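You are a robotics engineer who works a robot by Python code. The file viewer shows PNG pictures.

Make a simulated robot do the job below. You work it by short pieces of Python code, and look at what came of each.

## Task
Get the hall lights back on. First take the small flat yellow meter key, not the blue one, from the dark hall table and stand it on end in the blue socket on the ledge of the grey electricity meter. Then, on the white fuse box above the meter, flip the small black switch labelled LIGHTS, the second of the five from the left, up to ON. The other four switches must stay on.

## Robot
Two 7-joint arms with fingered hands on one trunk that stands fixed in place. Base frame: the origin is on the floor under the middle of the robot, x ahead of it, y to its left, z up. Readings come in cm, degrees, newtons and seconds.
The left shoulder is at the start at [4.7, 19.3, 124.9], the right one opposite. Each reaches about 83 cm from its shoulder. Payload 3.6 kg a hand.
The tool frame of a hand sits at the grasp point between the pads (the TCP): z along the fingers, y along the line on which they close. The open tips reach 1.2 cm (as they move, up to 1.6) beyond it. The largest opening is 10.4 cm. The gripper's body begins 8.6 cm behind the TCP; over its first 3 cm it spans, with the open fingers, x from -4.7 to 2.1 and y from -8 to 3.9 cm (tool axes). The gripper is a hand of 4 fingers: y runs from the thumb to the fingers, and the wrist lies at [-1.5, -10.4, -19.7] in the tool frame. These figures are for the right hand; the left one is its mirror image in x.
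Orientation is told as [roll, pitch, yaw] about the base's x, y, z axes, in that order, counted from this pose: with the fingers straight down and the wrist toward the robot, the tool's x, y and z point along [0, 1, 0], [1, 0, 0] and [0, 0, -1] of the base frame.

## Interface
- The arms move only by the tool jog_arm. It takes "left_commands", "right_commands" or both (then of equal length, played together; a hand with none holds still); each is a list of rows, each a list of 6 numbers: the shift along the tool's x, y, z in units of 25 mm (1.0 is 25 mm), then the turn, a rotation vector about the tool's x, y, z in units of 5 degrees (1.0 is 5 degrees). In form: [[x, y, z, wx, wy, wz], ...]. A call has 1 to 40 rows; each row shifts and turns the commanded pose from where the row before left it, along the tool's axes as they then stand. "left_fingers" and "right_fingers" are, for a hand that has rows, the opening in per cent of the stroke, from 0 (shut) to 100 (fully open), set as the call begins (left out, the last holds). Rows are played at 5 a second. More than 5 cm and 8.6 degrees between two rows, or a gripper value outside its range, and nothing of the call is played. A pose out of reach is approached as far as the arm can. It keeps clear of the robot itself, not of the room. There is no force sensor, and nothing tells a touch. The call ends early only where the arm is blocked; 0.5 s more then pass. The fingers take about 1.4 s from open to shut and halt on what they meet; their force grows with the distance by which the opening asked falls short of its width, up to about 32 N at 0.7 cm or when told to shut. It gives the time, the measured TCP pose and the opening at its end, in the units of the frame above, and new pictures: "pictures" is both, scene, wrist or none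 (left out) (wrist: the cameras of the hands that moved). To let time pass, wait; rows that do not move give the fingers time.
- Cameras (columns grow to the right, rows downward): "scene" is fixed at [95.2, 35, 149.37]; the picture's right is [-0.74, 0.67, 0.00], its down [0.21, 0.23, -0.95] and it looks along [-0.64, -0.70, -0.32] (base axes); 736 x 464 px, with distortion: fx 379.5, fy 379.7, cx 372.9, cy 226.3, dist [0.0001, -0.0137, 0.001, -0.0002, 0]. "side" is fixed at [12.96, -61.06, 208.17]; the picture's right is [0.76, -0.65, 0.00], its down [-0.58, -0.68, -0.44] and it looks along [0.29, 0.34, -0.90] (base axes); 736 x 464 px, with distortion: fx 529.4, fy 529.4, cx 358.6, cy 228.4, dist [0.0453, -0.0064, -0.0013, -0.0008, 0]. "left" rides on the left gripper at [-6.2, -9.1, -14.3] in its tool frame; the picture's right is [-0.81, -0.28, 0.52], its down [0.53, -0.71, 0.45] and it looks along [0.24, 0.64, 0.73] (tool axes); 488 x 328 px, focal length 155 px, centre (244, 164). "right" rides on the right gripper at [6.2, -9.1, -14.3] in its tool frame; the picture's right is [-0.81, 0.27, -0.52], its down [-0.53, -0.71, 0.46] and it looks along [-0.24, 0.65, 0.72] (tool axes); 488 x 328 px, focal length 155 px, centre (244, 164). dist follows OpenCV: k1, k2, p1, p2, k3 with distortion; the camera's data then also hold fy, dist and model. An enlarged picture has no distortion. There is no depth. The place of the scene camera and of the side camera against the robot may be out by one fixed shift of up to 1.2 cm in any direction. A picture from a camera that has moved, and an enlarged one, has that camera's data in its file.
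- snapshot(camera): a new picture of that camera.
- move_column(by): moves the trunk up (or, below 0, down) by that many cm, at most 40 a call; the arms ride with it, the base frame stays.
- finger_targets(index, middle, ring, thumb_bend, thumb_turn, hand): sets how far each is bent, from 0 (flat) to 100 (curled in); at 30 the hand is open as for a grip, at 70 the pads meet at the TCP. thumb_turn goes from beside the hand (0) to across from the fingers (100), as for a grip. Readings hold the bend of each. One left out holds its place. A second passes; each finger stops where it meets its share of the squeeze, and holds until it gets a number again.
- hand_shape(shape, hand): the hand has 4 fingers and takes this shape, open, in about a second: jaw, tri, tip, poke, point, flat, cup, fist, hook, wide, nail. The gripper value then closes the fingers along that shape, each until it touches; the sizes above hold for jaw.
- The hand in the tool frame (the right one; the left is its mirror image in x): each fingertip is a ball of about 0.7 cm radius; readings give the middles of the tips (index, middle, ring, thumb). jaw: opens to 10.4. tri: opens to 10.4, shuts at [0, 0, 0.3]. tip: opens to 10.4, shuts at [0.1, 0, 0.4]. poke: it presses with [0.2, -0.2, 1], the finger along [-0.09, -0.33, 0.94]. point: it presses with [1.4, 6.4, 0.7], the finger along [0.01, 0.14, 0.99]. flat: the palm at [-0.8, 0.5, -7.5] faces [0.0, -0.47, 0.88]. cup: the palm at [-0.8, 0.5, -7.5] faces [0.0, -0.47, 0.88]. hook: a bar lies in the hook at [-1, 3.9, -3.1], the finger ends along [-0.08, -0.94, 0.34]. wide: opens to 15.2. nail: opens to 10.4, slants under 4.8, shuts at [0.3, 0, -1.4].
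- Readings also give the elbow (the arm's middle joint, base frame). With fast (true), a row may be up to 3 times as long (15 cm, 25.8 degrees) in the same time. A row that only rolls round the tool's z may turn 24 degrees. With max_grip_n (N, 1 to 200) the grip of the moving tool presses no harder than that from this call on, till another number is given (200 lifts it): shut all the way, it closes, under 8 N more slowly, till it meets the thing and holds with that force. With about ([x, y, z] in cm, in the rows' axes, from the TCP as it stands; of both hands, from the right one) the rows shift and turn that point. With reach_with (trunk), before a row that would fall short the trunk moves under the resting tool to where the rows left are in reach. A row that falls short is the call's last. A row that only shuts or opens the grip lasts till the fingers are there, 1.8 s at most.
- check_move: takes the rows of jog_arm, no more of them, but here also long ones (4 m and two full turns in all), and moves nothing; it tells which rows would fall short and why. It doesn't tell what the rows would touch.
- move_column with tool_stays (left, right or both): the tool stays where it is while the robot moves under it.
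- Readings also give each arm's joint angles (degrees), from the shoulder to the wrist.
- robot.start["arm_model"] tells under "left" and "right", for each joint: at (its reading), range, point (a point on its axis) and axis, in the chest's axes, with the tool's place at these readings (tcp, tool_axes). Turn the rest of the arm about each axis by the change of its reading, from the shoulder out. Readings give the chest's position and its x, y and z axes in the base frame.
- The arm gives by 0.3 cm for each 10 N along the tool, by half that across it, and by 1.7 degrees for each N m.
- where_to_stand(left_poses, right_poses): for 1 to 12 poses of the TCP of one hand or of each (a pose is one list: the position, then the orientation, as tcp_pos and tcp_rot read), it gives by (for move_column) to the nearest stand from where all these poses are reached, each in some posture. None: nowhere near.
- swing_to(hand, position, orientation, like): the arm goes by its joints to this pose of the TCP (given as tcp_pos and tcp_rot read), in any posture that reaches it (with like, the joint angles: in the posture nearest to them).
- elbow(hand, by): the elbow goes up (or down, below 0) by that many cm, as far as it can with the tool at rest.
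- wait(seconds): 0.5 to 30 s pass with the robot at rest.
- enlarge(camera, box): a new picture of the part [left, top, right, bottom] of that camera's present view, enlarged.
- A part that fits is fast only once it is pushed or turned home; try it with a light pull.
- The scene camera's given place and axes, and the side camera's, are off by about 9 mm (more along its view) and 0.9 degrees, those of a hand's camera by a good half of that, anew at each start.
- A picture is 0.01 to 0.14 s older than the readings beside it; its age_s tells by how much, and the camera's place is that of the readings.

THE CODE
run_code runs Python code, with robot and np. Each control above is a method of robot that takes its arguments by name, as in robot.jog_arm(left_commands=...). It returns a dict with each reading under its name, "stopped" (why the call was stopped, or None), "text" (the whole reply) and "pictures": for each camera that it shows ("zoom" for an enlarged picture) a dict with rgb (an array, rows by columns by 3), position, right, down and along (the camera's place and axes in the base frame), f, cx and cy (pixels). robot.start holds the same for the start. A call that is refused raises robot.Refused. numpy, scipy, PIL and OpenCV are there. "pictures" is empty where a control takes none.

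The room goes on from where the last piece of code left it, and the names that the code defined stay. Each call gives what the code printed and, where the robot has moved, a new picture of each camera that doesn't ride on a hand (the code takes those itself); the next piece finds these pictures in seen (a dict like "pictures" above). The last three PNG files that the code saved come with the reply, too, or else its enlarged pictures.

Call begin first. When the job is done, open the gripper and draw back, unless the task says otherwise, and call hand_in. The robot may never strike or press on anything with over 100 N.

Request:
begin()

```text
The code runs in /workdir/runs/start0.
time_s: 0.0
left_tcp_pos: [35.37, -3.5, 149.31]
left_tcp_rot: [-0.2, -0.1, 0.1]
left_grip_width: 10.39
left_shape: jaw
left_bend: [30.0, 30.0, 30.0, 30.0, 97.0]
left_fingertips: [[-0.62, 5.85, 0.32], [1.13, 5.96, 0.37], [2.82, 5.97, 0.03], [-0.03, -5.94, 0.22]]
left_joint angles: [164.2, 7.3, -71.5, 68.2, 99.6, -115.2, 66.1]
left_elbow: [21.87, 20.39, 150.79]
right_tcp_pos: [32.43, -37.68, 149.39]
right_tcp_rot: [0.0, -0.1, 0.0]
right_grip_width: 10.38
right_shape: jaw
right_bend: [30.0, 30.0, 30.0, 30.0, 97.0]
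right_fingertips: [[0.58, 5.76, 0.31], [-1.08, 5.92, 0.34], [-2.8, 5.89, -0.05], [0.07, -5.92, 0.2]]
right_joint angles: [28.5, 130.7, 37.2, 74.2, 123.7, -100.5, 10.1]
right_elbow: [4.05, -41.87, 146.92]
trunk travel left (down, up): [-47.5, 6.1]
chest position: [2.72, 0.01, 125.54]
chest axes: [[0.9416, 0.0002, -0.3368], [-0.0002, 1.0, 0.0], [0.3368, 0.0001, 0.9416]]
at 0 s; pictures: scene, side
```

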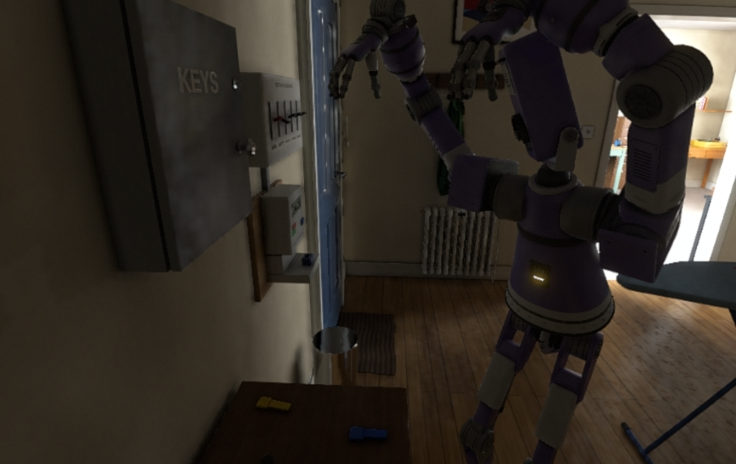

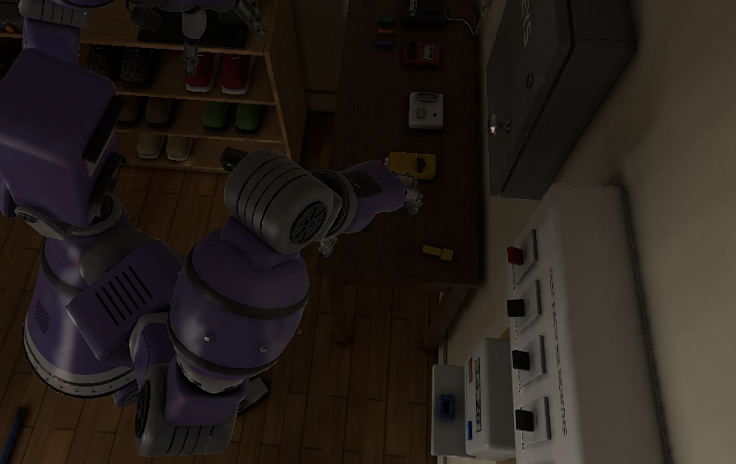

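```python
import numpy as np, cv2
from PIL import Image
print(robot.start.keys())
print(robot.start['arm_model'])
def bright(rgb,g=0.5):
    a=rgb.astype(np.float32)/255
    a=a/max(np.percentile(a,99.7),1e-3)
    return (np.clip(a,0,1)**g*255).astype(np.uint8)
def save(p,name,g=0.55,scale=1):
    im=bright(p['rgb'],g)
    if scale!=1: im=cv2.resize(im,None,fx=scale,fy=scale,interpolation=cv2.INTER_CUBIC)
    Image.fromarray(im).save(name)
S0=robot.start['pictures']
for k,p in S0.items():
    print(k,{a:b for a,b in p.items() if a!='rgb'})
    save(p,k+'.png',scale=2)
```

```text
dict_keys(['stopped', 'text', 'time_s', 'left_tcp_pos', 'left_tcp_rot', 'left_grip_width', 'left_shape', 'left_bend', 'left_fingertips', 'left_joint angles', 'left_elbow', 'right_tcp_pos', 'right_tcp_rot', 'right_grip_width', 'right_shape', 'right_bend', 'right_fingertips', 'right_joint angles', 'right_elbow', 'trunk travel left (down, up)', 'chest position', 'chest axes', 'pictures', 'arm_model'])
{'left': {'at': [164.24, 7.29, -71.46, 68.22, 99.63, -115.17, 66.07], 'range': [[-66.0, 170.0], [-23.0, 147.0], [-147.0, 147.0], [2.0, 144.0], [-164.0, 164.0], [-115.0, 115.0], [-172.0, 172.0]], 'point': [[2.0, 12.46, 0.0], [2.0, 19.26, 0.0], [4.52, 20.45, 8.93], [9.61, 20.48, 30.37], [9.22, 14.23, 37.73], [6.2, -1.95, 48.35], [10.8, -1.96, 45.33]], 'axis': [[0.0, -1.0, 0.0], [-0.9624, 0.0, 0.2716], [-0.2694, -0.1269, -0.9546], [0.9234, -0.3153, -0.2187], [0.1538, 0.8262, -0.542], [-0.5011, -0.4075, -0.7634], [-0.8362, 0.0007, 0.5485]], 'slides': [False, False, False, False, False, False, False], 'tcp': [22.7, -3.48, 33.31], 'tool_axes': [[-0.0006, 1.0, -0.0021], [0.9412, 0.0013, 0.3377], [0.3377, -0.0018, -0.9412]]}, 'right': {'at': [28.47, 130.67, 37.16, 74.2, 123.67, -100.46, 10.14], 'range': [[-66.0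, 170.0], [-23.0, 147.0], [-147.0, 147.0], [2.0, 144.0], [-164.0, 164.0], [-115.0, 115.0], [-172.0, 172.0]], 'point': [[2.0, -12.46, 0.0], [2.0, -19.26, 0.0], [-0.91, -26.36, 5.36], [-6.29, -41.78, 20.15], [-4.05, -42.63, 29.52], [3.38, -39.26, 47.32], [7.98, -39.26, 44.3]], 'axis': [[0.0, -1.0, 0.0], [-0.8791, 0.0, -0.4767], [-0.3106, -0.7585, 0.5729], [-0.8192, 0.5193, 0.2434], [0.3793, 0.1722, 0.9091], [0.0961, -0.9845, 0.1464], [0.8361, 0.0, -0.5486]], 'slides': [False, False, False, False, False, False, False], 'tcp': [19.87, -37.76, 32.28], 'tool_axes': [[0.0005, 1.0, 0.0007], [0.9413, -0.0007, 0.3375], [0.3375, 0.0005, -0.9413]]}}
scene {'position': array([ 95.2 ,  35.  , 149.37]), 'right': array([-0.7411,  0.6714,  0.    ]), 'down': array([ 0.2116,  0.2336, -0.949 ]), 'along': array([-0.6372, -0.7033, -0.3152]), 'f': 379.5, 'cx': 372.9, 'cy': 226.3, 'fy': 379.7, 'dist': array([ 0.0001, -0.0137,  0.001 , -0.0002,  0.    ]), 'model': 'radial', 'age_s': 0.084}
right {'position': array([ 23.17, -31.49, 163.59]), 'right': array([ 0.2753, -0.8097,  0.5183]), 'down': array([-0.7123, -0.5338, -0.4558]), 'along': array([ 0.6457, -0.2437, -0.7236]), 'f': 154.9, 'cx': 244.0, 'cy': 164.0, 'age_s': 0.018}
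left {'position': array([ 26.41,  -9.71, 163.63]), 'right': array([-0.2735, -0.8123, -0.5151]), 'down': array([-0.7134,  0.5305, -0.4577]), 'along': array([ 0.6451,  0.2423, -0.7247]), 'f': 154.9, 'cx': 244.0, 'cy': 164.0, 'age_s': 0.032}
side {'position': array([ 12.96, -61.06, 208.17]), 'right': array([ 0.7612, -0.6486,  0.    ]), 'down': array([-0.5816, -0.6826, -0.4426]), 'along': array([ 0.287 ,  0.3369, -0.8967]), 'f': 529.4, 'cx': 358.6, 'cy': 228.4, 'fy': 529.4, 'dist': array([ 0.0453, -0.0064, -0.0013, -0.0008,  0.    ]), 'model': 'radial', 'age_s': 0.094}
at 0 s; pictures: right.png, left.png, side.png
```

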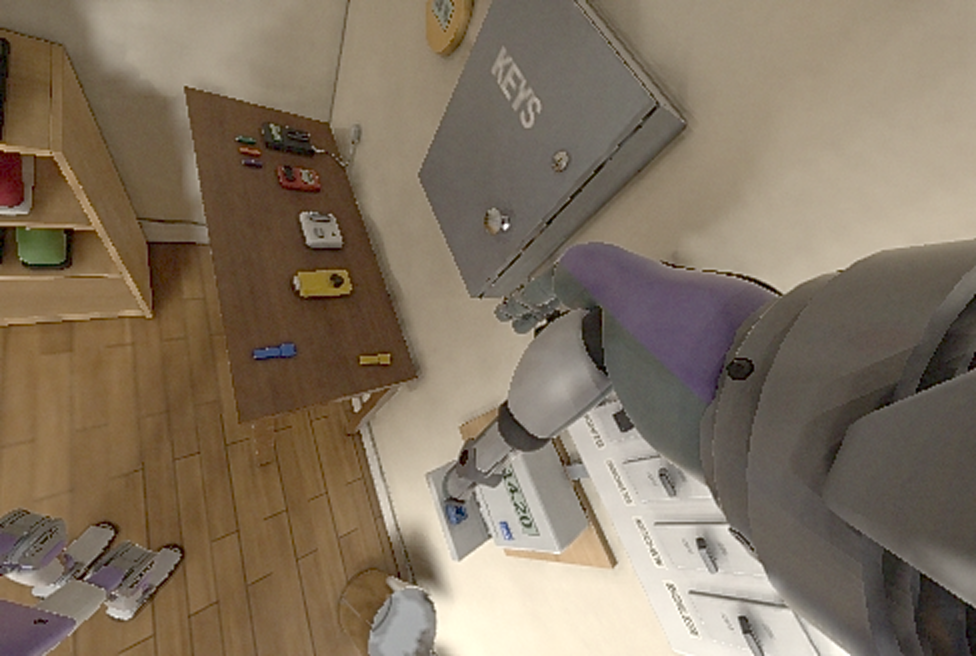

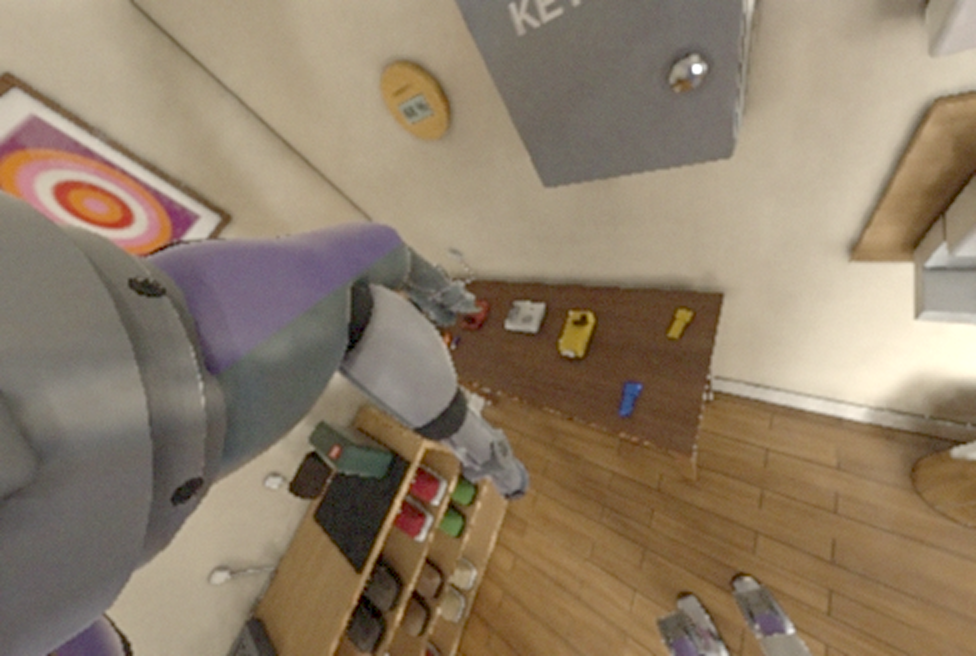

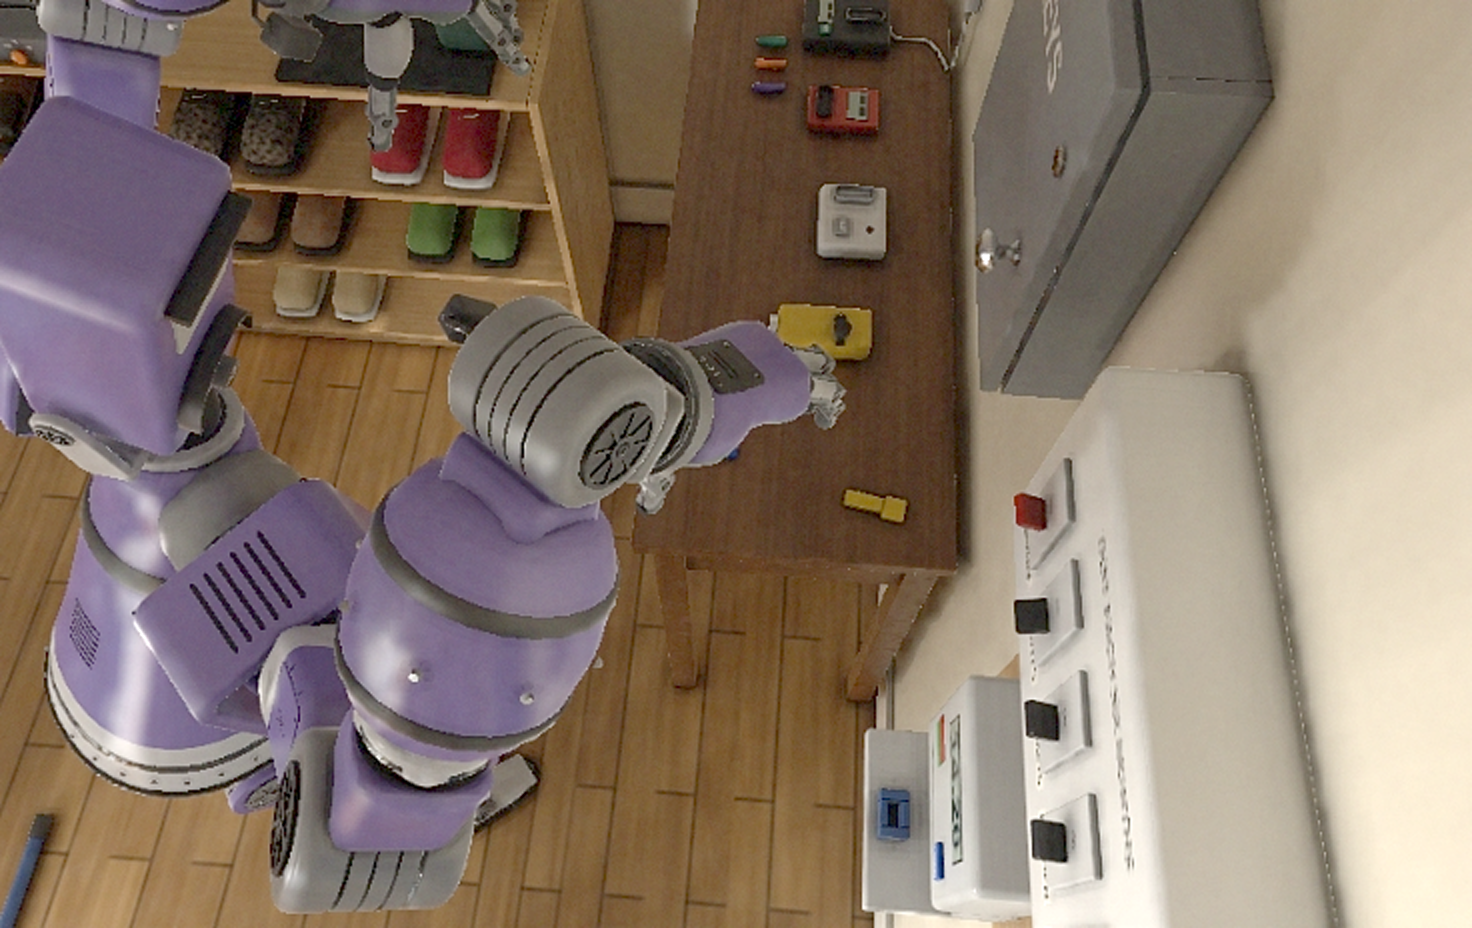

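```python
Z={}
def zoom(cam,box,name,g=0.55):
    r=robot.enlarge(camera=cam,box=box)
    p=r['pictures']['zoom']; Z[name]=p
    save(p,name+'.png',g)
    print(name,p['rgb'].shape,{a:b for a,b in p.items() if a!='rgb'})
    return p
zoom('side',[405,230,470,275],'s_key')
zoom('side',[410,375,490,435],'s_sock')
zoom('scene',[235,160,335,300],'c_meter')
```

```text
s_key (461, 736, 3) {'position': array([ 12.96, -61.06, 208.17]), 'right': array([ 0.7612, -0.6486,  0.    ]), 'down': array([-0.5816, -0.6826, -0.4426]), 'along': array([ 0.287 ,  0.3369, -0.8967]), 'f': 5426.4, 'cx': -440.2, 'cy': -16.8, 'age_s': 0.094}
s_sock (461, 736, 3) {'position': array([ 12.96, -61.06, 208.17]), 'right': array([ 0.7612, -0.6486,  0.    ]), 'down': array([-0.5816, -0.6826, -0.4426]), 'along': array([ 0.287 ,  0.3369, -0.8967]), 'f': 4099.7, 'cx': -336.6, 'cy': -1130.6, 'age_s': 0.094}
c_meter (461, 736, 3) {'position': array([ 95.2 ,  35.  , 149.37]), 'right': array([-0.7411,  0.6714,  0.    ]), 'down': array([ 0.2116,  0.2336, -0.949 ]), 'along': array([-0.6372, -0.7033, -0.3152]), 'f': 1249.1, 'cx': 657.3, 'cy': 218.3, 'age_s': 0.084}
at 0 s; pictures: s_key.png, s_sock.png, c_meter.png
```

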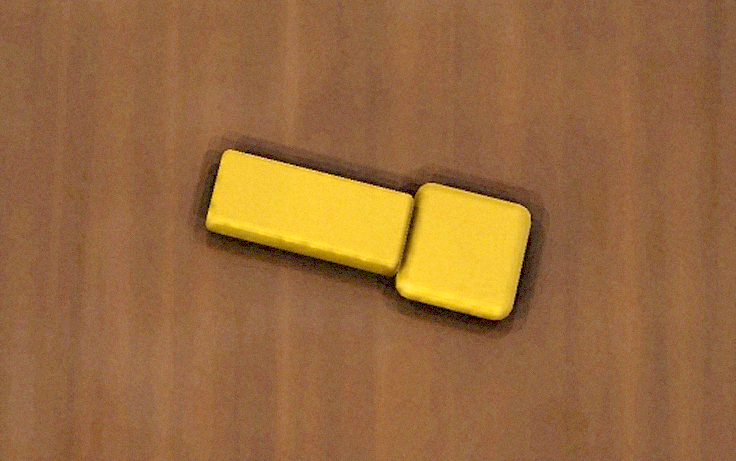

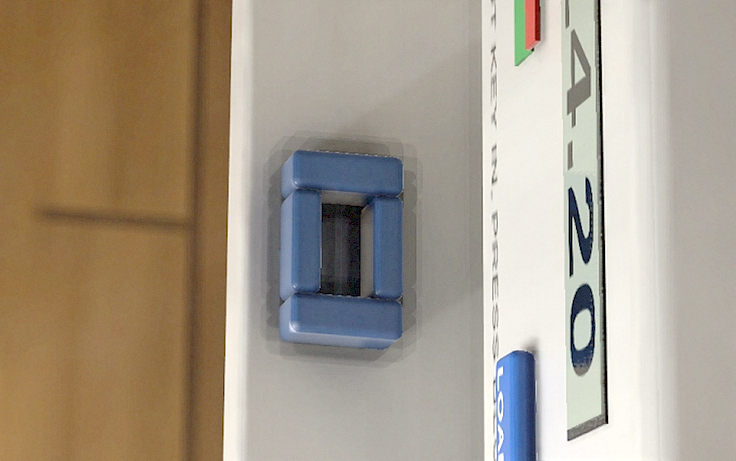

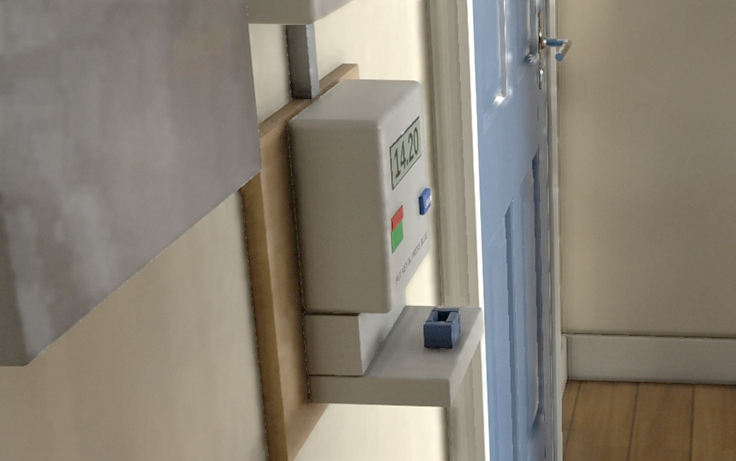

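```python
zoom('scene',[240,380,310,425],'c_key')
zoom('scene',[240,65,330,175],'c_fuse')
save(S0['scene'],'scene.png',scale=2)
```

```text
c_key (461, 736, 3) {'position': array([ 95.2 ,  35.  , 149.37]), 'right': array([-0.7411,  0.6714,  0.    ]), 'down': array([ 0.2116,  0.2336, -0.949 ]), 'along': array([-0.6372, -0.7033, -0.3152]), 'f': 3879.4, 'cx': 1369.0, 'cy': -1569.5, 'age_s': 0.084}
c_fuse (461, 736, 3) {'position': array([ 95.2 ,  35.  , 149.37]), 'right': array([-0.7411,  0.6714,  0.    ]), 'down': array([ 0.2116,  0.2336, -0.949 ]), 'along': array([-0.6372, -0.7033, -0.3152]), 'f': 1584.1, 'cx': 735.2, 'cy': 674.8, 'age_s': 0.084}
at 0 s; pictures: c_key.png, c_fuse.png, scene.png
```

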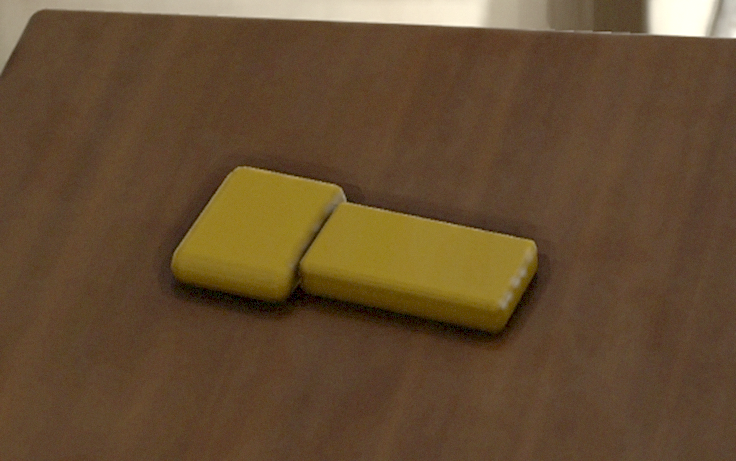

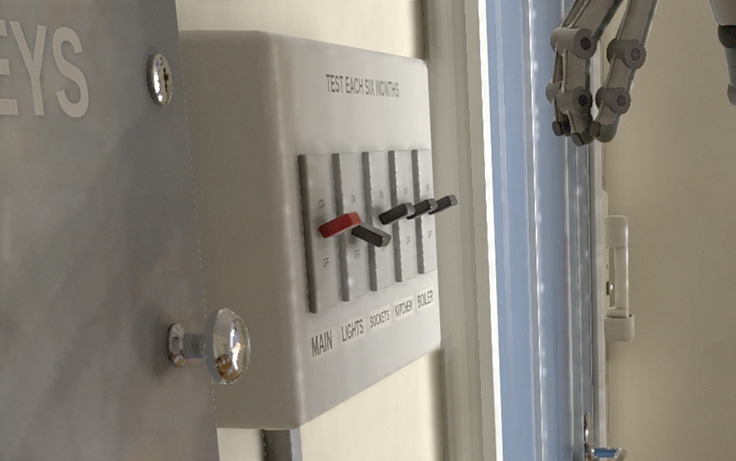

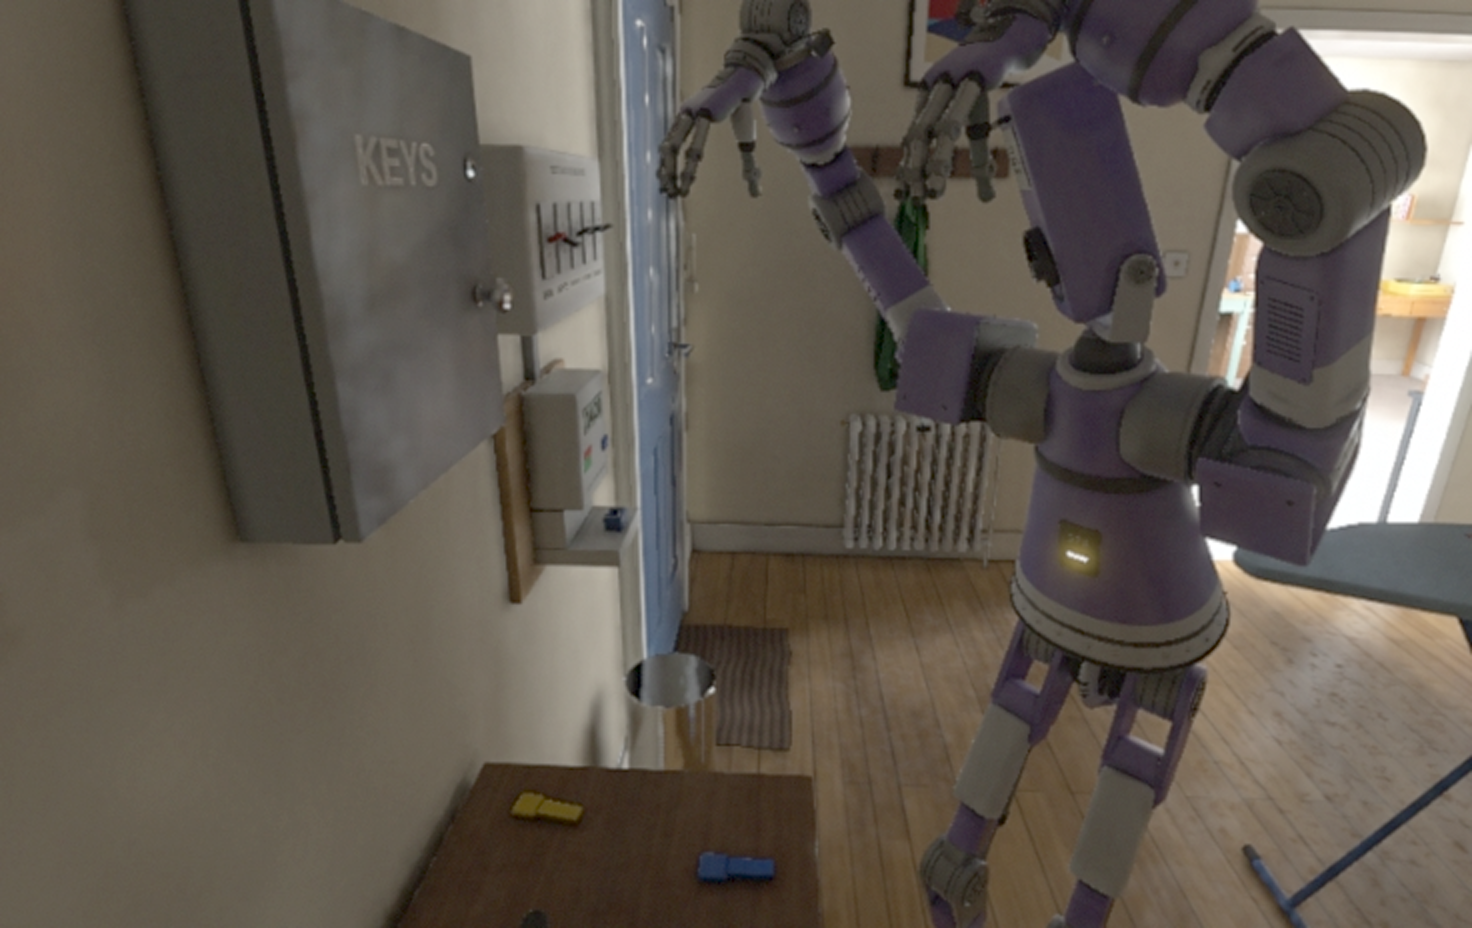

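```python
def ray(p,u,v):
    x=(u-p['cx'])/p['f']; y=(v-p['cy'])/p.get('fy',p['f'])
    if 'dist' in p and p['dist'] is not None:
        K=np.array([[p['f'],0,p['cx']],[0,p.get('fy',p['f']),p['cy']],[0,0,1]],float)
        q=cv2.undistortPoints(np.array([[[u,v]]],float),K,np.array(p['dist'],float))[0,0]; x,y=q
    d=x*np.array(p['right'])+y*np.array(p['down'])+np.array(p['along'])
    return np.array(p['position'],float),d/np.linalg.norm(d)
def tri(*obs):
    A=np.zeros((3,3));b=np.zeros(3);R=[]
    for p,u,v in obs:
        o,d=ray(p,u,v);M=np.eye(3)-np.outer(d,d);A+=M;b+=M@o;R.append((o,d,M))
    X=np.linalg.solve(A,b)
    return X,[round(float(np.linalg.norm(M@(X-o))),2) for o,d,M in R]
def onz(p,u,v,z):
    o,d=ray(p,u,v);return o+d*(z-o[2])/d[2]
def proj(p,X):
    d=np.array(X)-p['position'];z=d@p['along'];x=d@p['right']/z;y=d@p['down']/z
    if 'dist' in p:
        k1,k2,p1,p2,k3=p['dist'];r=x*x+y*y;s=1+k1*r+k2*r*r
        x,y=x*s+2*p1*x*y+p2*(r+2*x*x),y*s+p1*(r+2*y*y)+2*p2*x*y
    return np.array([p['cx']+p['f']*x,p['cy']+p.get('fy',p['f'])*y])
np.set_printoptions(precision=2,suppress=True)
sk,ck=Z['s_key'],Z['c_key']
print('key tip, left(+y) corner',tri((sk,228,151),(ck,498,307)))
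print('key tip, right corner',tri((sk,210,213),(ck,533,242)))
print('key head far left',tri((sk,529,208),(ck,177,254)))
print('key head far right',tri((sk,505,307),(ck,242,169)))
ss,cm=Z['s_sock'],Z['c_meter']
print('sock',tri((ss,347,243),(cm,443,315)))
sd,sc=S0['side'],S0['scene'];cf=Z['c_fuse']
print('main tip',tri((sd,1022/2,510/2),(cf,357,217)))
print('sockets tip',tri((sd,1022/2,615/2),(cf,410,209)))
print('kitchen tip',tri((sd,1030/2,718/2),(cf,433,204)))
print('boiler tip',tri((sd,1038/2,840/2),(cf,453,199)))
print('table corner wall',tri((sd,957/2,572/2),(sc,484/2,764/2)))
print('table corner front',tri((sd,634/2,548/2),(sc,812/2,776/2)))
print('ledge corner near front',tri((sd,866/2,730/2),(cm,449,379)))
print('ledge corner far front',tri((sd,865/2,910/2),(cm,483,308)))
print('meter top near front',tri((sd,970/2,678/2),(cm,380,121)))
print('keys box low front right',tri((sd,981/2,390/2),(sc,502/2,425/2)))
print('fuse top near front',tri((sd,1105/2,368/2),(cf,268,33)))
```

```text
key tip, left(+y) corner (array([ 63.23, -28.68,  82.62]), [0.28, 0.28])
key tip, right corner (array([ 61.69, -29.68,  82.74]), [0.33, 0.33])
key head far left (array([ 67.88, -34.77,  82.75]), [0.27, 0.27])
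key head far right (array([ 65.54, -36.29,  82.66]), [0.27, 0.27])
sock (array([ 35.42, -61.26, 102.47]), [0.36, 0.36])
main tip (array([ 45.64, -53.18, 145.43]), [0.17, 0.17])
sockets tip (array([ 39.78, -57.72, 145.8 ]), [0.32, 0.32])
kitchen tip (array([ 35.38, -62.18, 145.92]), [0.4, 0.4])
boiler tip (array([ 30.7 , -66.94, 146.04]), [0.37, 0.37])
table corner wall (array([ 66.45, -45.67,  81.39]), [0.4, 0.4])
table corner front (array([ 37.13, -16.53,  81.29]), [0.18, 0.18])
ledge corner near front (array([ 39.59, -53.81,  99.67]), [0.52, 0.52])
ledge corner far front (array([ 27.82, -65.63,  99.75]), [0.41, 0.41])
meter top near front (array([ 42.85, -57.73, 123.58]), [0.23, 0.23])
keys box low front right (array([ 61.65, -40.61, 126.31]), [0.38, 0.38])
fuse top near front (array([ 51.08, -51.46, 155.22]), [0.35, 0.35])
at 0 s; pictures: none, as the robot has not moved
```

```python
from scipy.spatial.transform import Rotation as Rot
R0=np.array([[0,1,0],[1,0,0],[0,0,-1]],float).T
def rpy2R(r): return Rot.from_euler('xyz',r,degrees=True).as_matrix()@R0
def R2rpy(R): return Rot.from_matrix(R@R0.T).as_euler('xyz',degrees=True)
A=np.array([1,-1,0])/2**.5;B=np.array([1,1,0])/2**.5;U=np.array([0,0,1.])
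W=np.stack([A,B,U],1)
def w(p): return W.T@np.array(p)
def bw(a,b,z): return W@np.array([a,b,z],float)
def mkR(y,z):
    z=np.array(z,float);z/=np.linalg.norm(z);y=np.array(y,float);y-=z*(y@z);y/=np.linalg.norm(y)
    return np.stack([np.cross(y,z),y,z],1)
def pose(p,R): return [float(v) for v in list(p)+list(R2rpy(R))]
kd=np.array([0.556,-0.831,0]);kl=np.cross(U,kd)
kh=np.array([65.95,-34.4,82.6])
sk_=np.array([35.42,-61.26,106.5])
for sgn in (-1,1):
  for t in (0,10,20,30):
    tt=np.radians(t)
    Rg=mkR(sgn*kl,-U*np.cos(tt)+kd*np.sin(tt))
    Ri=mkR(sgn*B,A*np.cos(tt)+U*np.sin(tt))
    r1=robot.where_to_stand(right_poses=[pose(kh,Rg),pose(kh+5*U,Rg)])
    r2=robot.where_to_stand(right_poses=[pose(sk_,Ri),pose(sk_+5*U,Ri)])
    print(sgn,t,r1['text'],'|',r2['text'])
zoom('side',[495,215,615,464],'s_fuse')
```

```text
-1 0 by: None | by: 0.0
-1 10 by: None | by: 0.0
-1 20 by: None | by: 0.0
-1 30 by: None | by: 0.0
1 0 by: -30.0 | by: 0.0
1 10 by: -30.0 | by: 0.0
1 20 by: -20.0 | by: 0.0
1 30 by: -20.0 | by: 0.0
s_fuse (461, 736, 3) {'position': array([ 12.96, -61.06, 208.17]), 'right': array([ 0.76, -0.65,  0.  ]), 'down': array([-0.58, -0.68, -0.44]), 'along': array([ 0.29,  0.34, -0.9 ]), 'f': 988.2, 'cx': 34.0, 'cy': 24.8, 'age_s': 0.094}
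at 0 s; pictures: scene, side, s_fuse.png
```

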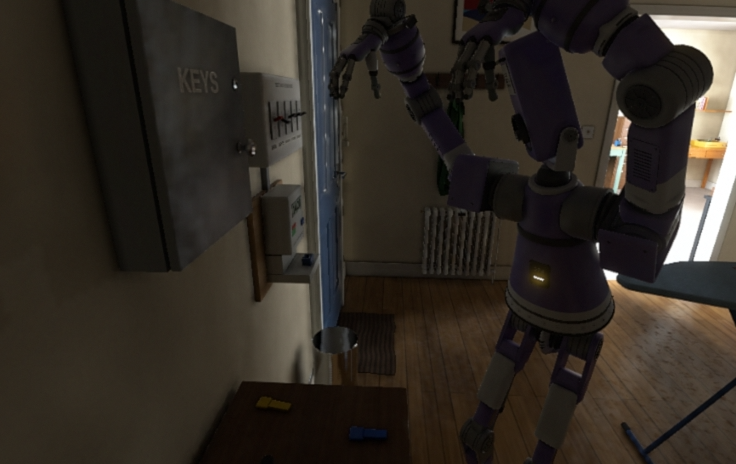

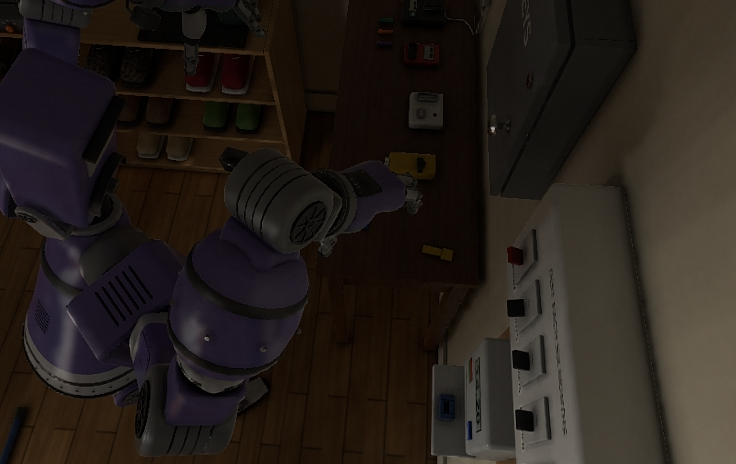

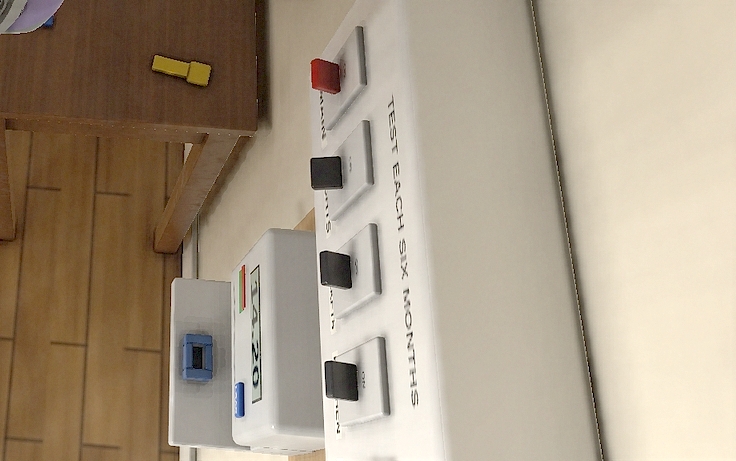

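```python
AM=robot.start['arm_model']
def fk(hand,q,chest=None,full=False):
    m=AM[hand];T=np.eye(4);pts=[];axs=[]
    for i in range(7):
        p=np.array(m['point'][i]);ax=np.array(m['axis'][i],float);ax/=np.linalg.norm(ax)
        pts.append(T[:3,:3]@p+T[:3,3]);axs.append(T[:3,:3]@ax)
        R=Rot.from_rotvec(ax*np.radians(q[i]-m['at'][i])).as_matrix()
        Ti=np.eye(4);Ti[:3,:3]=R;Ti[:3,3]=p-R@p;T=T@Ti
    P=T[:3,:3]@np.array(m['tcp'])+T[:3,3];Rt=T[:3,:3]@np.array(m['tool_axes']).T
    pts=np.array(pts)
    if chest is not None:
        c,C=chest;P=C@P+c;Rt=C@Rt;pts=pts@C.T+c
    return (P,Rt,pts) if full else (P,Rt)
def chest(r): return np.array(r['chest position']),np.array(r['chest axes']).T
last=robot.start
def show(r,hands=('right',)):
    global last
    last=r
    print('t',r['time_s'],'stopped:',r['stopped'])
    for h in hands:
        print(h,'pos',r[h+'_tcp_pos'],'wall',w(r[h+'_tcp_pos']),'rot',r[h+'_tcp_rot'],'w',r[h+'_grip_width'],'q',r[h+'_joint angles'],'elbow(w)',w(r[h+'_elbow']))
    print('chest',r['chest position'],np.degrees(np.arcsin(r['chest axes'][2][0])).round(1),r['trunk travel left (down, up)'])
print(fk('right',last['right_joint angles'],chest(last),True))
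r=robot.move_column(by=-10);show(r,('left','right'));print(r['text'])
```

```text
(array([ 32.27, -37.71, 149.27]), array([[-0.,  1.,  0.],
       [ 1.,  0., -0.],
       [-0.,  0., -1.]]), array([[  4.61, -12.45, 124.87],
       [  4.61, -19.25, 124.87],
       [  3.67, -26.35, 130.9 ],
       [  3.58, -41.76, 146.64],
       [  8.83, -42.6 , 154.72],
       [ 21.81, -39.21, 168.99],
       [ 25.12, -39.21, 164.6 ]]))
t 1.8 stopped: None
left pos [39.68, -3.45, 135.45] wall [ 30.5   25.62 135.45] rot [-0.2, 6.0, -0.1] w 10.39 q [169.1, 7.9, -71.8, 69.9, 101.3, -115.0, 67.6] elbow(w) [  4.54  34.   139.02]
right pos [32.25, -37.82, 139.35] wall [ 49.55  -3.94 139.35] rot [0.1, -0.2, 0.0] w 10.38 q [41.2, 128.3, 40.9, 75.8, 121.8, -105.3, 12.1] elbow(w) [ 33.89 -26.21 135.33]
chest [5.79, 0.02, 115.46] 29.9 [-37.5, 16.1]
time_s: 1.8
left_tcp_pos: [39.68, -3.45, 135.45]
left_tcp_rot: [-0.2, 6.0, -0.1]
left_grip_width: 10.39
left_shape: jaw
left_bend: [30.0, 30.0, 30.0, 30.0, 97.0]
left_fingertips: [[-0.62, 5.85, 0.32], [1.13, 5.96, 0.37], [2.82, 5.97, 0.03], [-0.03, -5.94, 0.22]]
left_joint angles: [169.1, 7.9, -71.8, 69.9, 101.3, -115.0, 67.6]
left_elbow: [27.25, 20.83, 139.02]
right_tcp_pos: [32.25, -37.82, 139.35]
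right_tcp_rot: [0.1, -0.2, 0.0]
right_grip_width: 10.38
right_shape: jaw
right_bend: [30.0, 30.0, 30.0, 30.0, 97.0]
right_fingertips: [[0.58, 5.76, 0.31], [-1.08, 5.92, 0.34], [-2.8, 5.89, -0.05], [0.07, -5.92, 0.2]]
right_joint angles: [41.2, 128.3, 40.9, 75.8, 121.8, -105.3, 12.1]
right_elbow: [5.43, -42.5, 135.33]
trunk travel left (down, up): [-37.5, 16.1]
chest position: [5.79, 0.02, 115.46]
chest axes: [[0.8671, -0.0001, -0.4982], [0.0, 1.0, -0.0001], [0.4982, 0.0001, 0.8671]]
the left hand was carried 4.3 cm aside
at 2 s; pictures: scene, side
```

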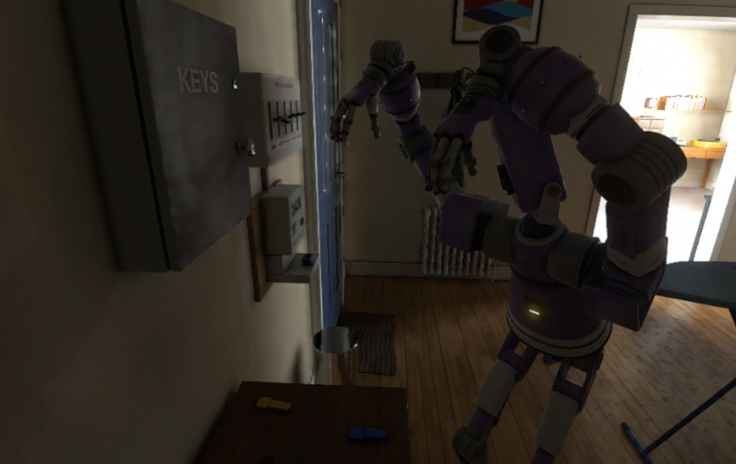

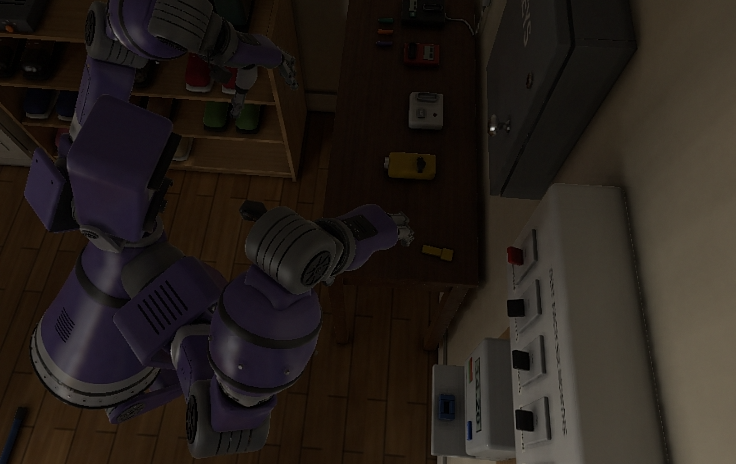

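```python
from scipy.spatial.transform import Slerp
def cur(h='right',r=None):
    r=r or last
    return np.array(r[h+'_tcp_pos'],float),rpy2R(r[h+'_tcp_rot'])
def mkrows(P0,Ra,wps,step=2.0,deg=5.0):
    rows=[]
    for P1,Rb in wps:
        P1=np.array(P1,float);rv=Rot.from_matrix(Ra.T@Rb).as_rotvec()
        n=int(max(1,np.ceil(np.linalg.norm(P1-P0)/step),np.ceil(np.degrees(np.linalg.norm(rv))/deg)))
        Rp=Ra
        for i in range(n):
            rows.append([float(v) for v in list(Rp.T@(P1-P0)/n/2.5)+list(np.degrees(rv)/n/5)])
            Rp=Rp@Rot.from_rotvec(rv/n).as_matrix()
        P0,Ra=P1,Rb
    return rows
def check(wps,h='right',step=3,deg=7):
    rows=mkrows(*cur(h),wps,step,deg)
    r=robot.check_move(**{h+'_commands':rows});print(len(rows),r['text']);return r
def go(wps,h='right',step=2.0,deg=5.0,fingers=None,quiet=False,**kw):
    global last
    rows=mkrows(*cur(h),wps,step,deg)
    for i in range(0,len(rows),40):
        a={h+'_commands':rows[i:i+40]}
        if fingers is not None:a[h+'_fingers']=fingers
        r=robot.jog_arm(**a,**kw);last=r
        if r['stopped']:break
    if not quiet or r['stopped']:
        show(r,(h,));P,R=cur(h)
        print('  err',P-wps[-1][0],np.degrees(Rot.from_matrix(R@wps[-1][1].T).as_rotvec()))
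    return r
check([([36,18,118],rpy2R([0,0,0]))],'left')
Rg=mkR(kl,-U)
check([(bw(52,12,112),Rg)])
for by in (0,):
    print(robot.where_to_stand(right_poses=[pose(kh,Rg),pose(kh+8*U,Rg),pose(kh+2*kd,Rg)])['text'])
    print(robot.where_to_stand(right_poses=[pose(kh,Rg)])['text'])
```

```text
10 every row is in reach
left fingertips at the last pose, as now bent (base frame): [[41.7, 17.4, 117.5], [41.8, 19.1, 117.4], [41.9, 20.8, 117.8], [30.0, 18.0, 117.7]]
11 every row is in reach
right fingertips at the last pose, as now bent (base frame): [[49.8, -24.5, 111.6], [50.8, -25.9, 111.5], [51.8, -27.3, 111.9], [40.4, -31.5, 111.7]]
by: -20.0
by: -20.0
at 2 s; pictures: scene, side
```

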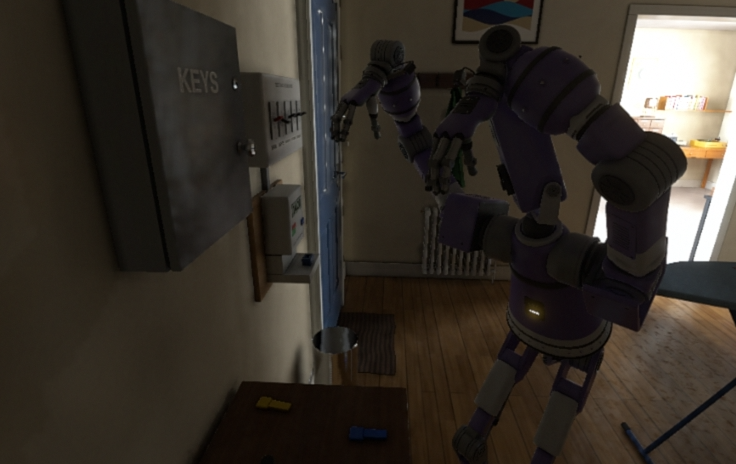

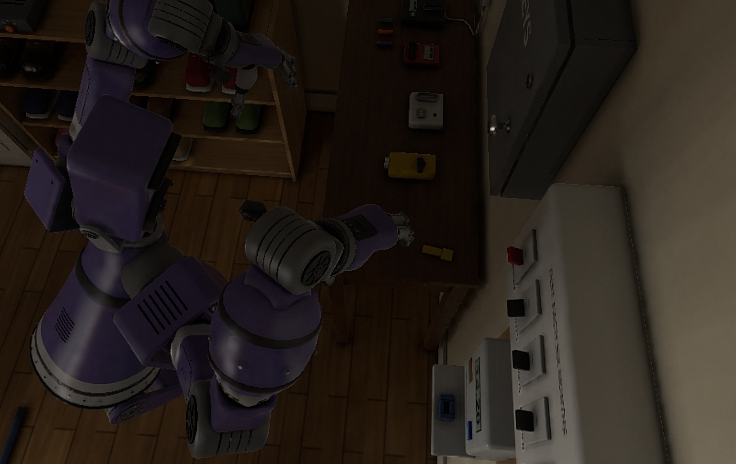

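```python
go([([36,18,122],rpy2R([0,0,0]))],'left')
go([(bw(52,12,116),Rg)])
r=robot.hand_shape(shape='tri',hand='right');show(r);print(r['right_fingertips'],r['right_bend'])
p=robot.snapshot(camera='right')['pictures']['right'];save(p,'r.png',0.7,2)
```

```text
t 4.9 stopped: None
left pos [35.89, 18.02, 121.92] wall [ 12.64  38.12 121.92] rot [0.2, 0.2, 0.2] w 10.39 q [154.7, 56.5, -64.2, 125.3, 103.6, -110.2, 70.9] elbow(w) [-15.14  47.14 126.28]
chest [5.87, -0.04, 115.15] 30.0 [-37.5, 16.1]
  err [-0.11  0.02 -0.08] [0.2 0.2 0.2]
t 8.3 stopped: None
right pos [45.14, -28.42, 115.9] wall [ 52.01  11.82 115.9 ] rot [-0.2, 0.1, 33.6] w 10.35 q [18.1, 112.5, 37.5, 107.6, 120.7, -68.0, -2.5] elbow(w) [ 42.04 -24.43 127.08]
chest [5.87, -0.04, 115.15] 30.0 [-37.5, 16.1]
  err [-0.11 -0.14 -0.1 ] [-0.22 -0.03 -0.19]
t 9.2 stopped: None
right pos [45.13, -28.41, 115.93] wall [ 52.    11.82 115.93] rot [-0.1, 0.2, 33.5] w 10.17 q [18.2, 112.5, 37.5, 107.6, 120.7, -68.0, -2.4] elbow(w) [ 42.04 -24.43 127.08]
chest [5.87, -0.03, 115.15] 30.0 [-37.5, 16.1]
[[0.84, 5.84, 0.27], [-0.87, 5.95, 0.5], [-2.53, -0.76, -5.13], [0.07, -5.92, 0.2]] [31.0, 30.0, 93.0, 30.0, 97.0]
at 9 s; pictures: scene, side, r.png
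```

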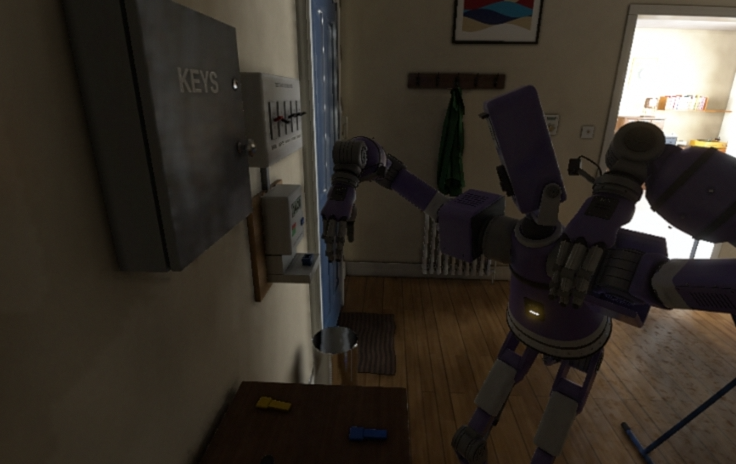

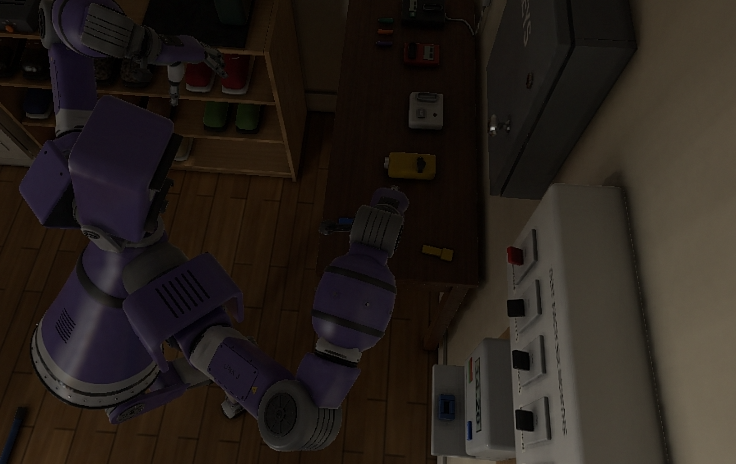

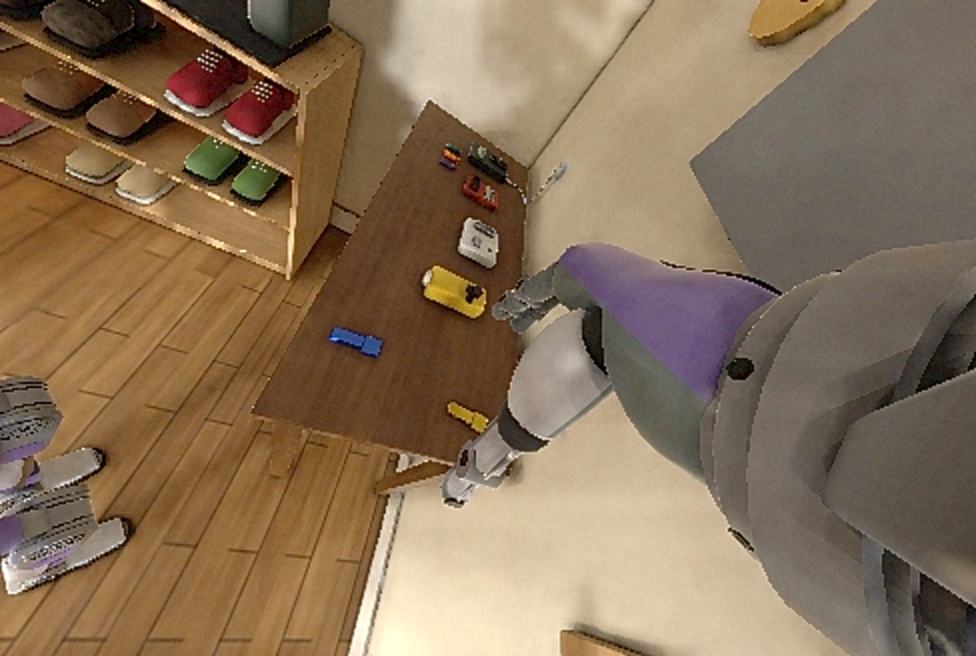

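```python
def grip(pc,n=3,h='right',**kw):
    global last
    r=robot.jog_arm(**{h+'_commands':[[0]*6]*n,h+'_fingers':pc},**kw);last=r
    print(pc,'w',r[h+'_grip_width'],r[h+'_fingertips'],r[h+'_bend'],r['stopped']);return r
for pc in (70,50,40,30,20,10,0,50): grip(pc,5)
def zat(cam,X,half,name,g=0.7):
    p=robot.snapshot(camera=cam)['pictures'][cam]
    u,v=proj(p,X);H,Wd=p['rgb'].shape[:2]
    hw=half;hh=half*461/736
    u=np.clip(u,hw,Wd-hw);v=np.clip(v,hh,H-hh)
    r=robot.enlarge(camera=cam,box=[int(round(u-hw)),int(round(v-hh)),int(round(u+hw)),int(round(v+hh))])
    q=r['pictures']['zoom'];q['tcp']=cur('left' if cam=='left' else 'right');Z[name]=q;save(q,name+'.png',g);return q
kc=np.array([64.6,-32.3,82.3])
q=zat('right',kc,40,'k1');print(q['rgb'].shape,q['f'])
r=robot.move_column(by=-12);show(r,('left','right'))
q=zat('right',kc,45,'k2')
```

```text
70 w 7.14 [[0.9, 4.44, 0.47], [-0.91, 4.42, 0.36], [-2.43, -0.73, -5.52], [0.06, -4.39, 0.33]] [42.0, 42.0, 95.0, 44.0, 99.0] None
50 w 5.12 [[0.84, 3.28, 0.37], [-0.97, 3.31, 0.41], [-2.43, -0.73, -5.52], [-0.07, -3.32, 0.33]] [51.0, 50.0, 95.0, 51.0, 100.0] None
40 w 4.28 [[0.8, 2.8, 0.3], [-0.8, 2.83, 0.42], [-2.43, -0.73, -5.52], [-0.02, -2.77, 0.26]] [54.0, 54.0, 95.0, 53.0, 100.0] None
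30 w 3.08 [[0.75, 2.27, 0.47], [-0.86, 2.29, 0.41], [-2.43, -0.73, -5.52], [0.03, -2.36, 0.28]] [58.0, 58.0, 95.0, 58.0, 100.0] None
20 w 1.9 [[0.77, 1.71, 0.36], [-0.93, 1.73, 0.45], [-2.43, -0.73, -5.52], [0.02, -1.83, 0.29]] [62.0, 62.0, 95.0, 63.0, 100.0] None
10 w 0.97 [[0.9, 1.2, 0.41], [-0.92, 1.18, 0.41], [-2.43, -0.73, -5.52], [0.03, -1.35, 0.28]] [66.0, 66.0, 95.0, 67.0, 100.0] None
0 w 0.03 [[0.86, 0.12, 0.33], [-0.96, -0.64, -0.22], [-2.51, -0.56, -6.43], [0.05, 0.68, -0.22]] [71.0, 75.0, 100.0, 76.0, 100.0] None
50 w 5.03 [[0.91, 3.25, 0.4], [-0.74, 3.31, 0.37], [-2.47, -0.74, -5.63], [0.05, -3.42, 0.3]] [50.0, 50.0, 95.0, 51.0, 100.0] None
(328, 488, 3) 945.2
t 24.7 stopped: None
left pos [35.86, 17.89, 109.99] wall [ 12.71  38.01 109.99] rot [-0.2, 0.6, 0.0] w 10.39 q [155.7, 55.4, -55.0, 128.1, 105.8, -115.0, 75.1] elbow(w) [-12.79  49.22 113.8 ]
right pos [45.21, -28.47, 103.99] wall [ 52.1   11.84 103.99] rot [-0.2, 0.2, 33.5] w 5.03 q [29.8, 109.2, 34.9, 112.0, 119.1, -69.9, -0.2] elbow(w) [ 43.57 -24.66 114.34]
chest [7.97, 0.03, 103.91] 36.5 [-25.5, 28.1]
at 25 s; pictures: scene, side, k1.png, k2.png
```

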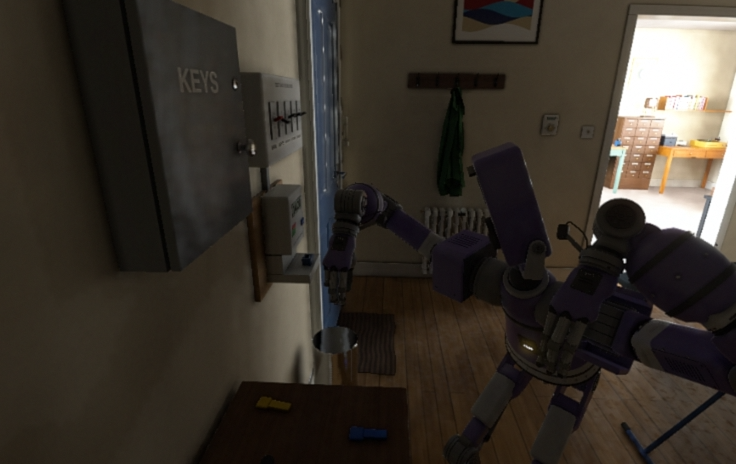

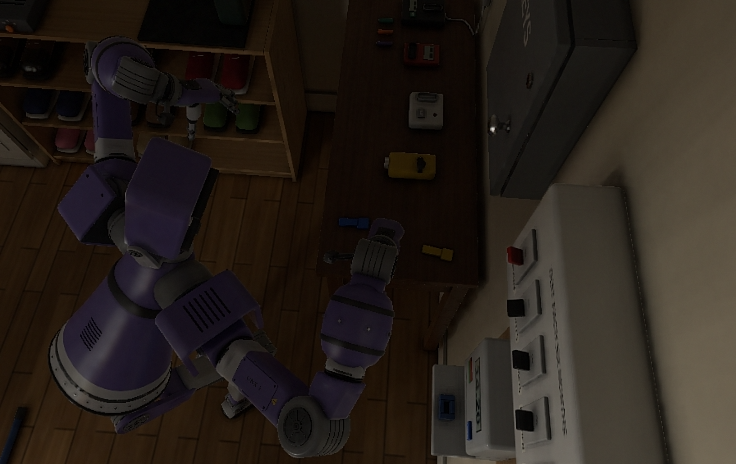

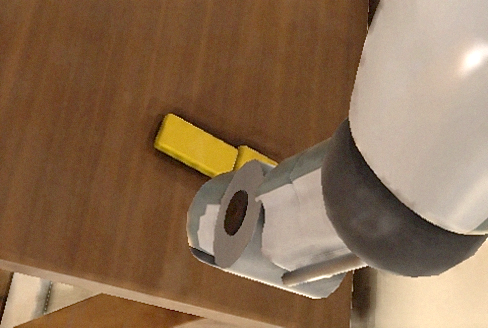

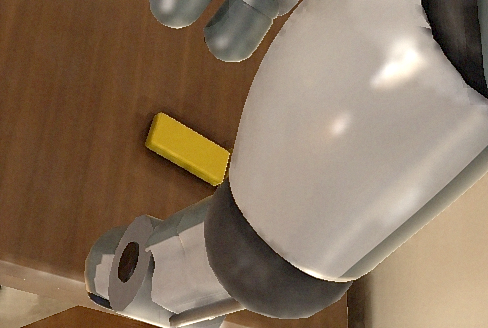

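```python
r=robot.move_column(by=-8);show(r,('left','right'))
check([(kh+12*U-8*kd,Rg),(kh+8*U,Rg),(kh,Rg),(kh+2*kd,Rg)])
```

```text
t 26.2 stopped: None
left pos [35.85, 18.01, 102.06] wall [ 12.61  38.08 102.06] rot [-0.3, 0.5, 0.0] w 10.39 q [163.0, 56.4, -55.0, 130.1, 109.8, -115.0, 77.6] elbow(w) [-11.87  50.08 106.38]
right pos [45.23, -28.3, 96.07] wall [51.99 11.97 96.07] rot [-0.2, 0.2, 33.5] w 5.03 q [39.5, 106.1, 32.8, 115.4, 118.2, -72.8, 1.9] elbow(w) [ 44.77 -24.69 104.73]
chest [10.02, -0.0, 96.11] 40.7 [-17.5, 36.1]
13 every row is in reach
right fingertips at the last pose, as now bent (base frame): [[69.3, -33.5, 82.1], [70.3, -34.9, 82.1], [67.9, -38.5, 88.1], [64.3, -38.0, 82.2]]
at 26 s; pictures: scene, side
```

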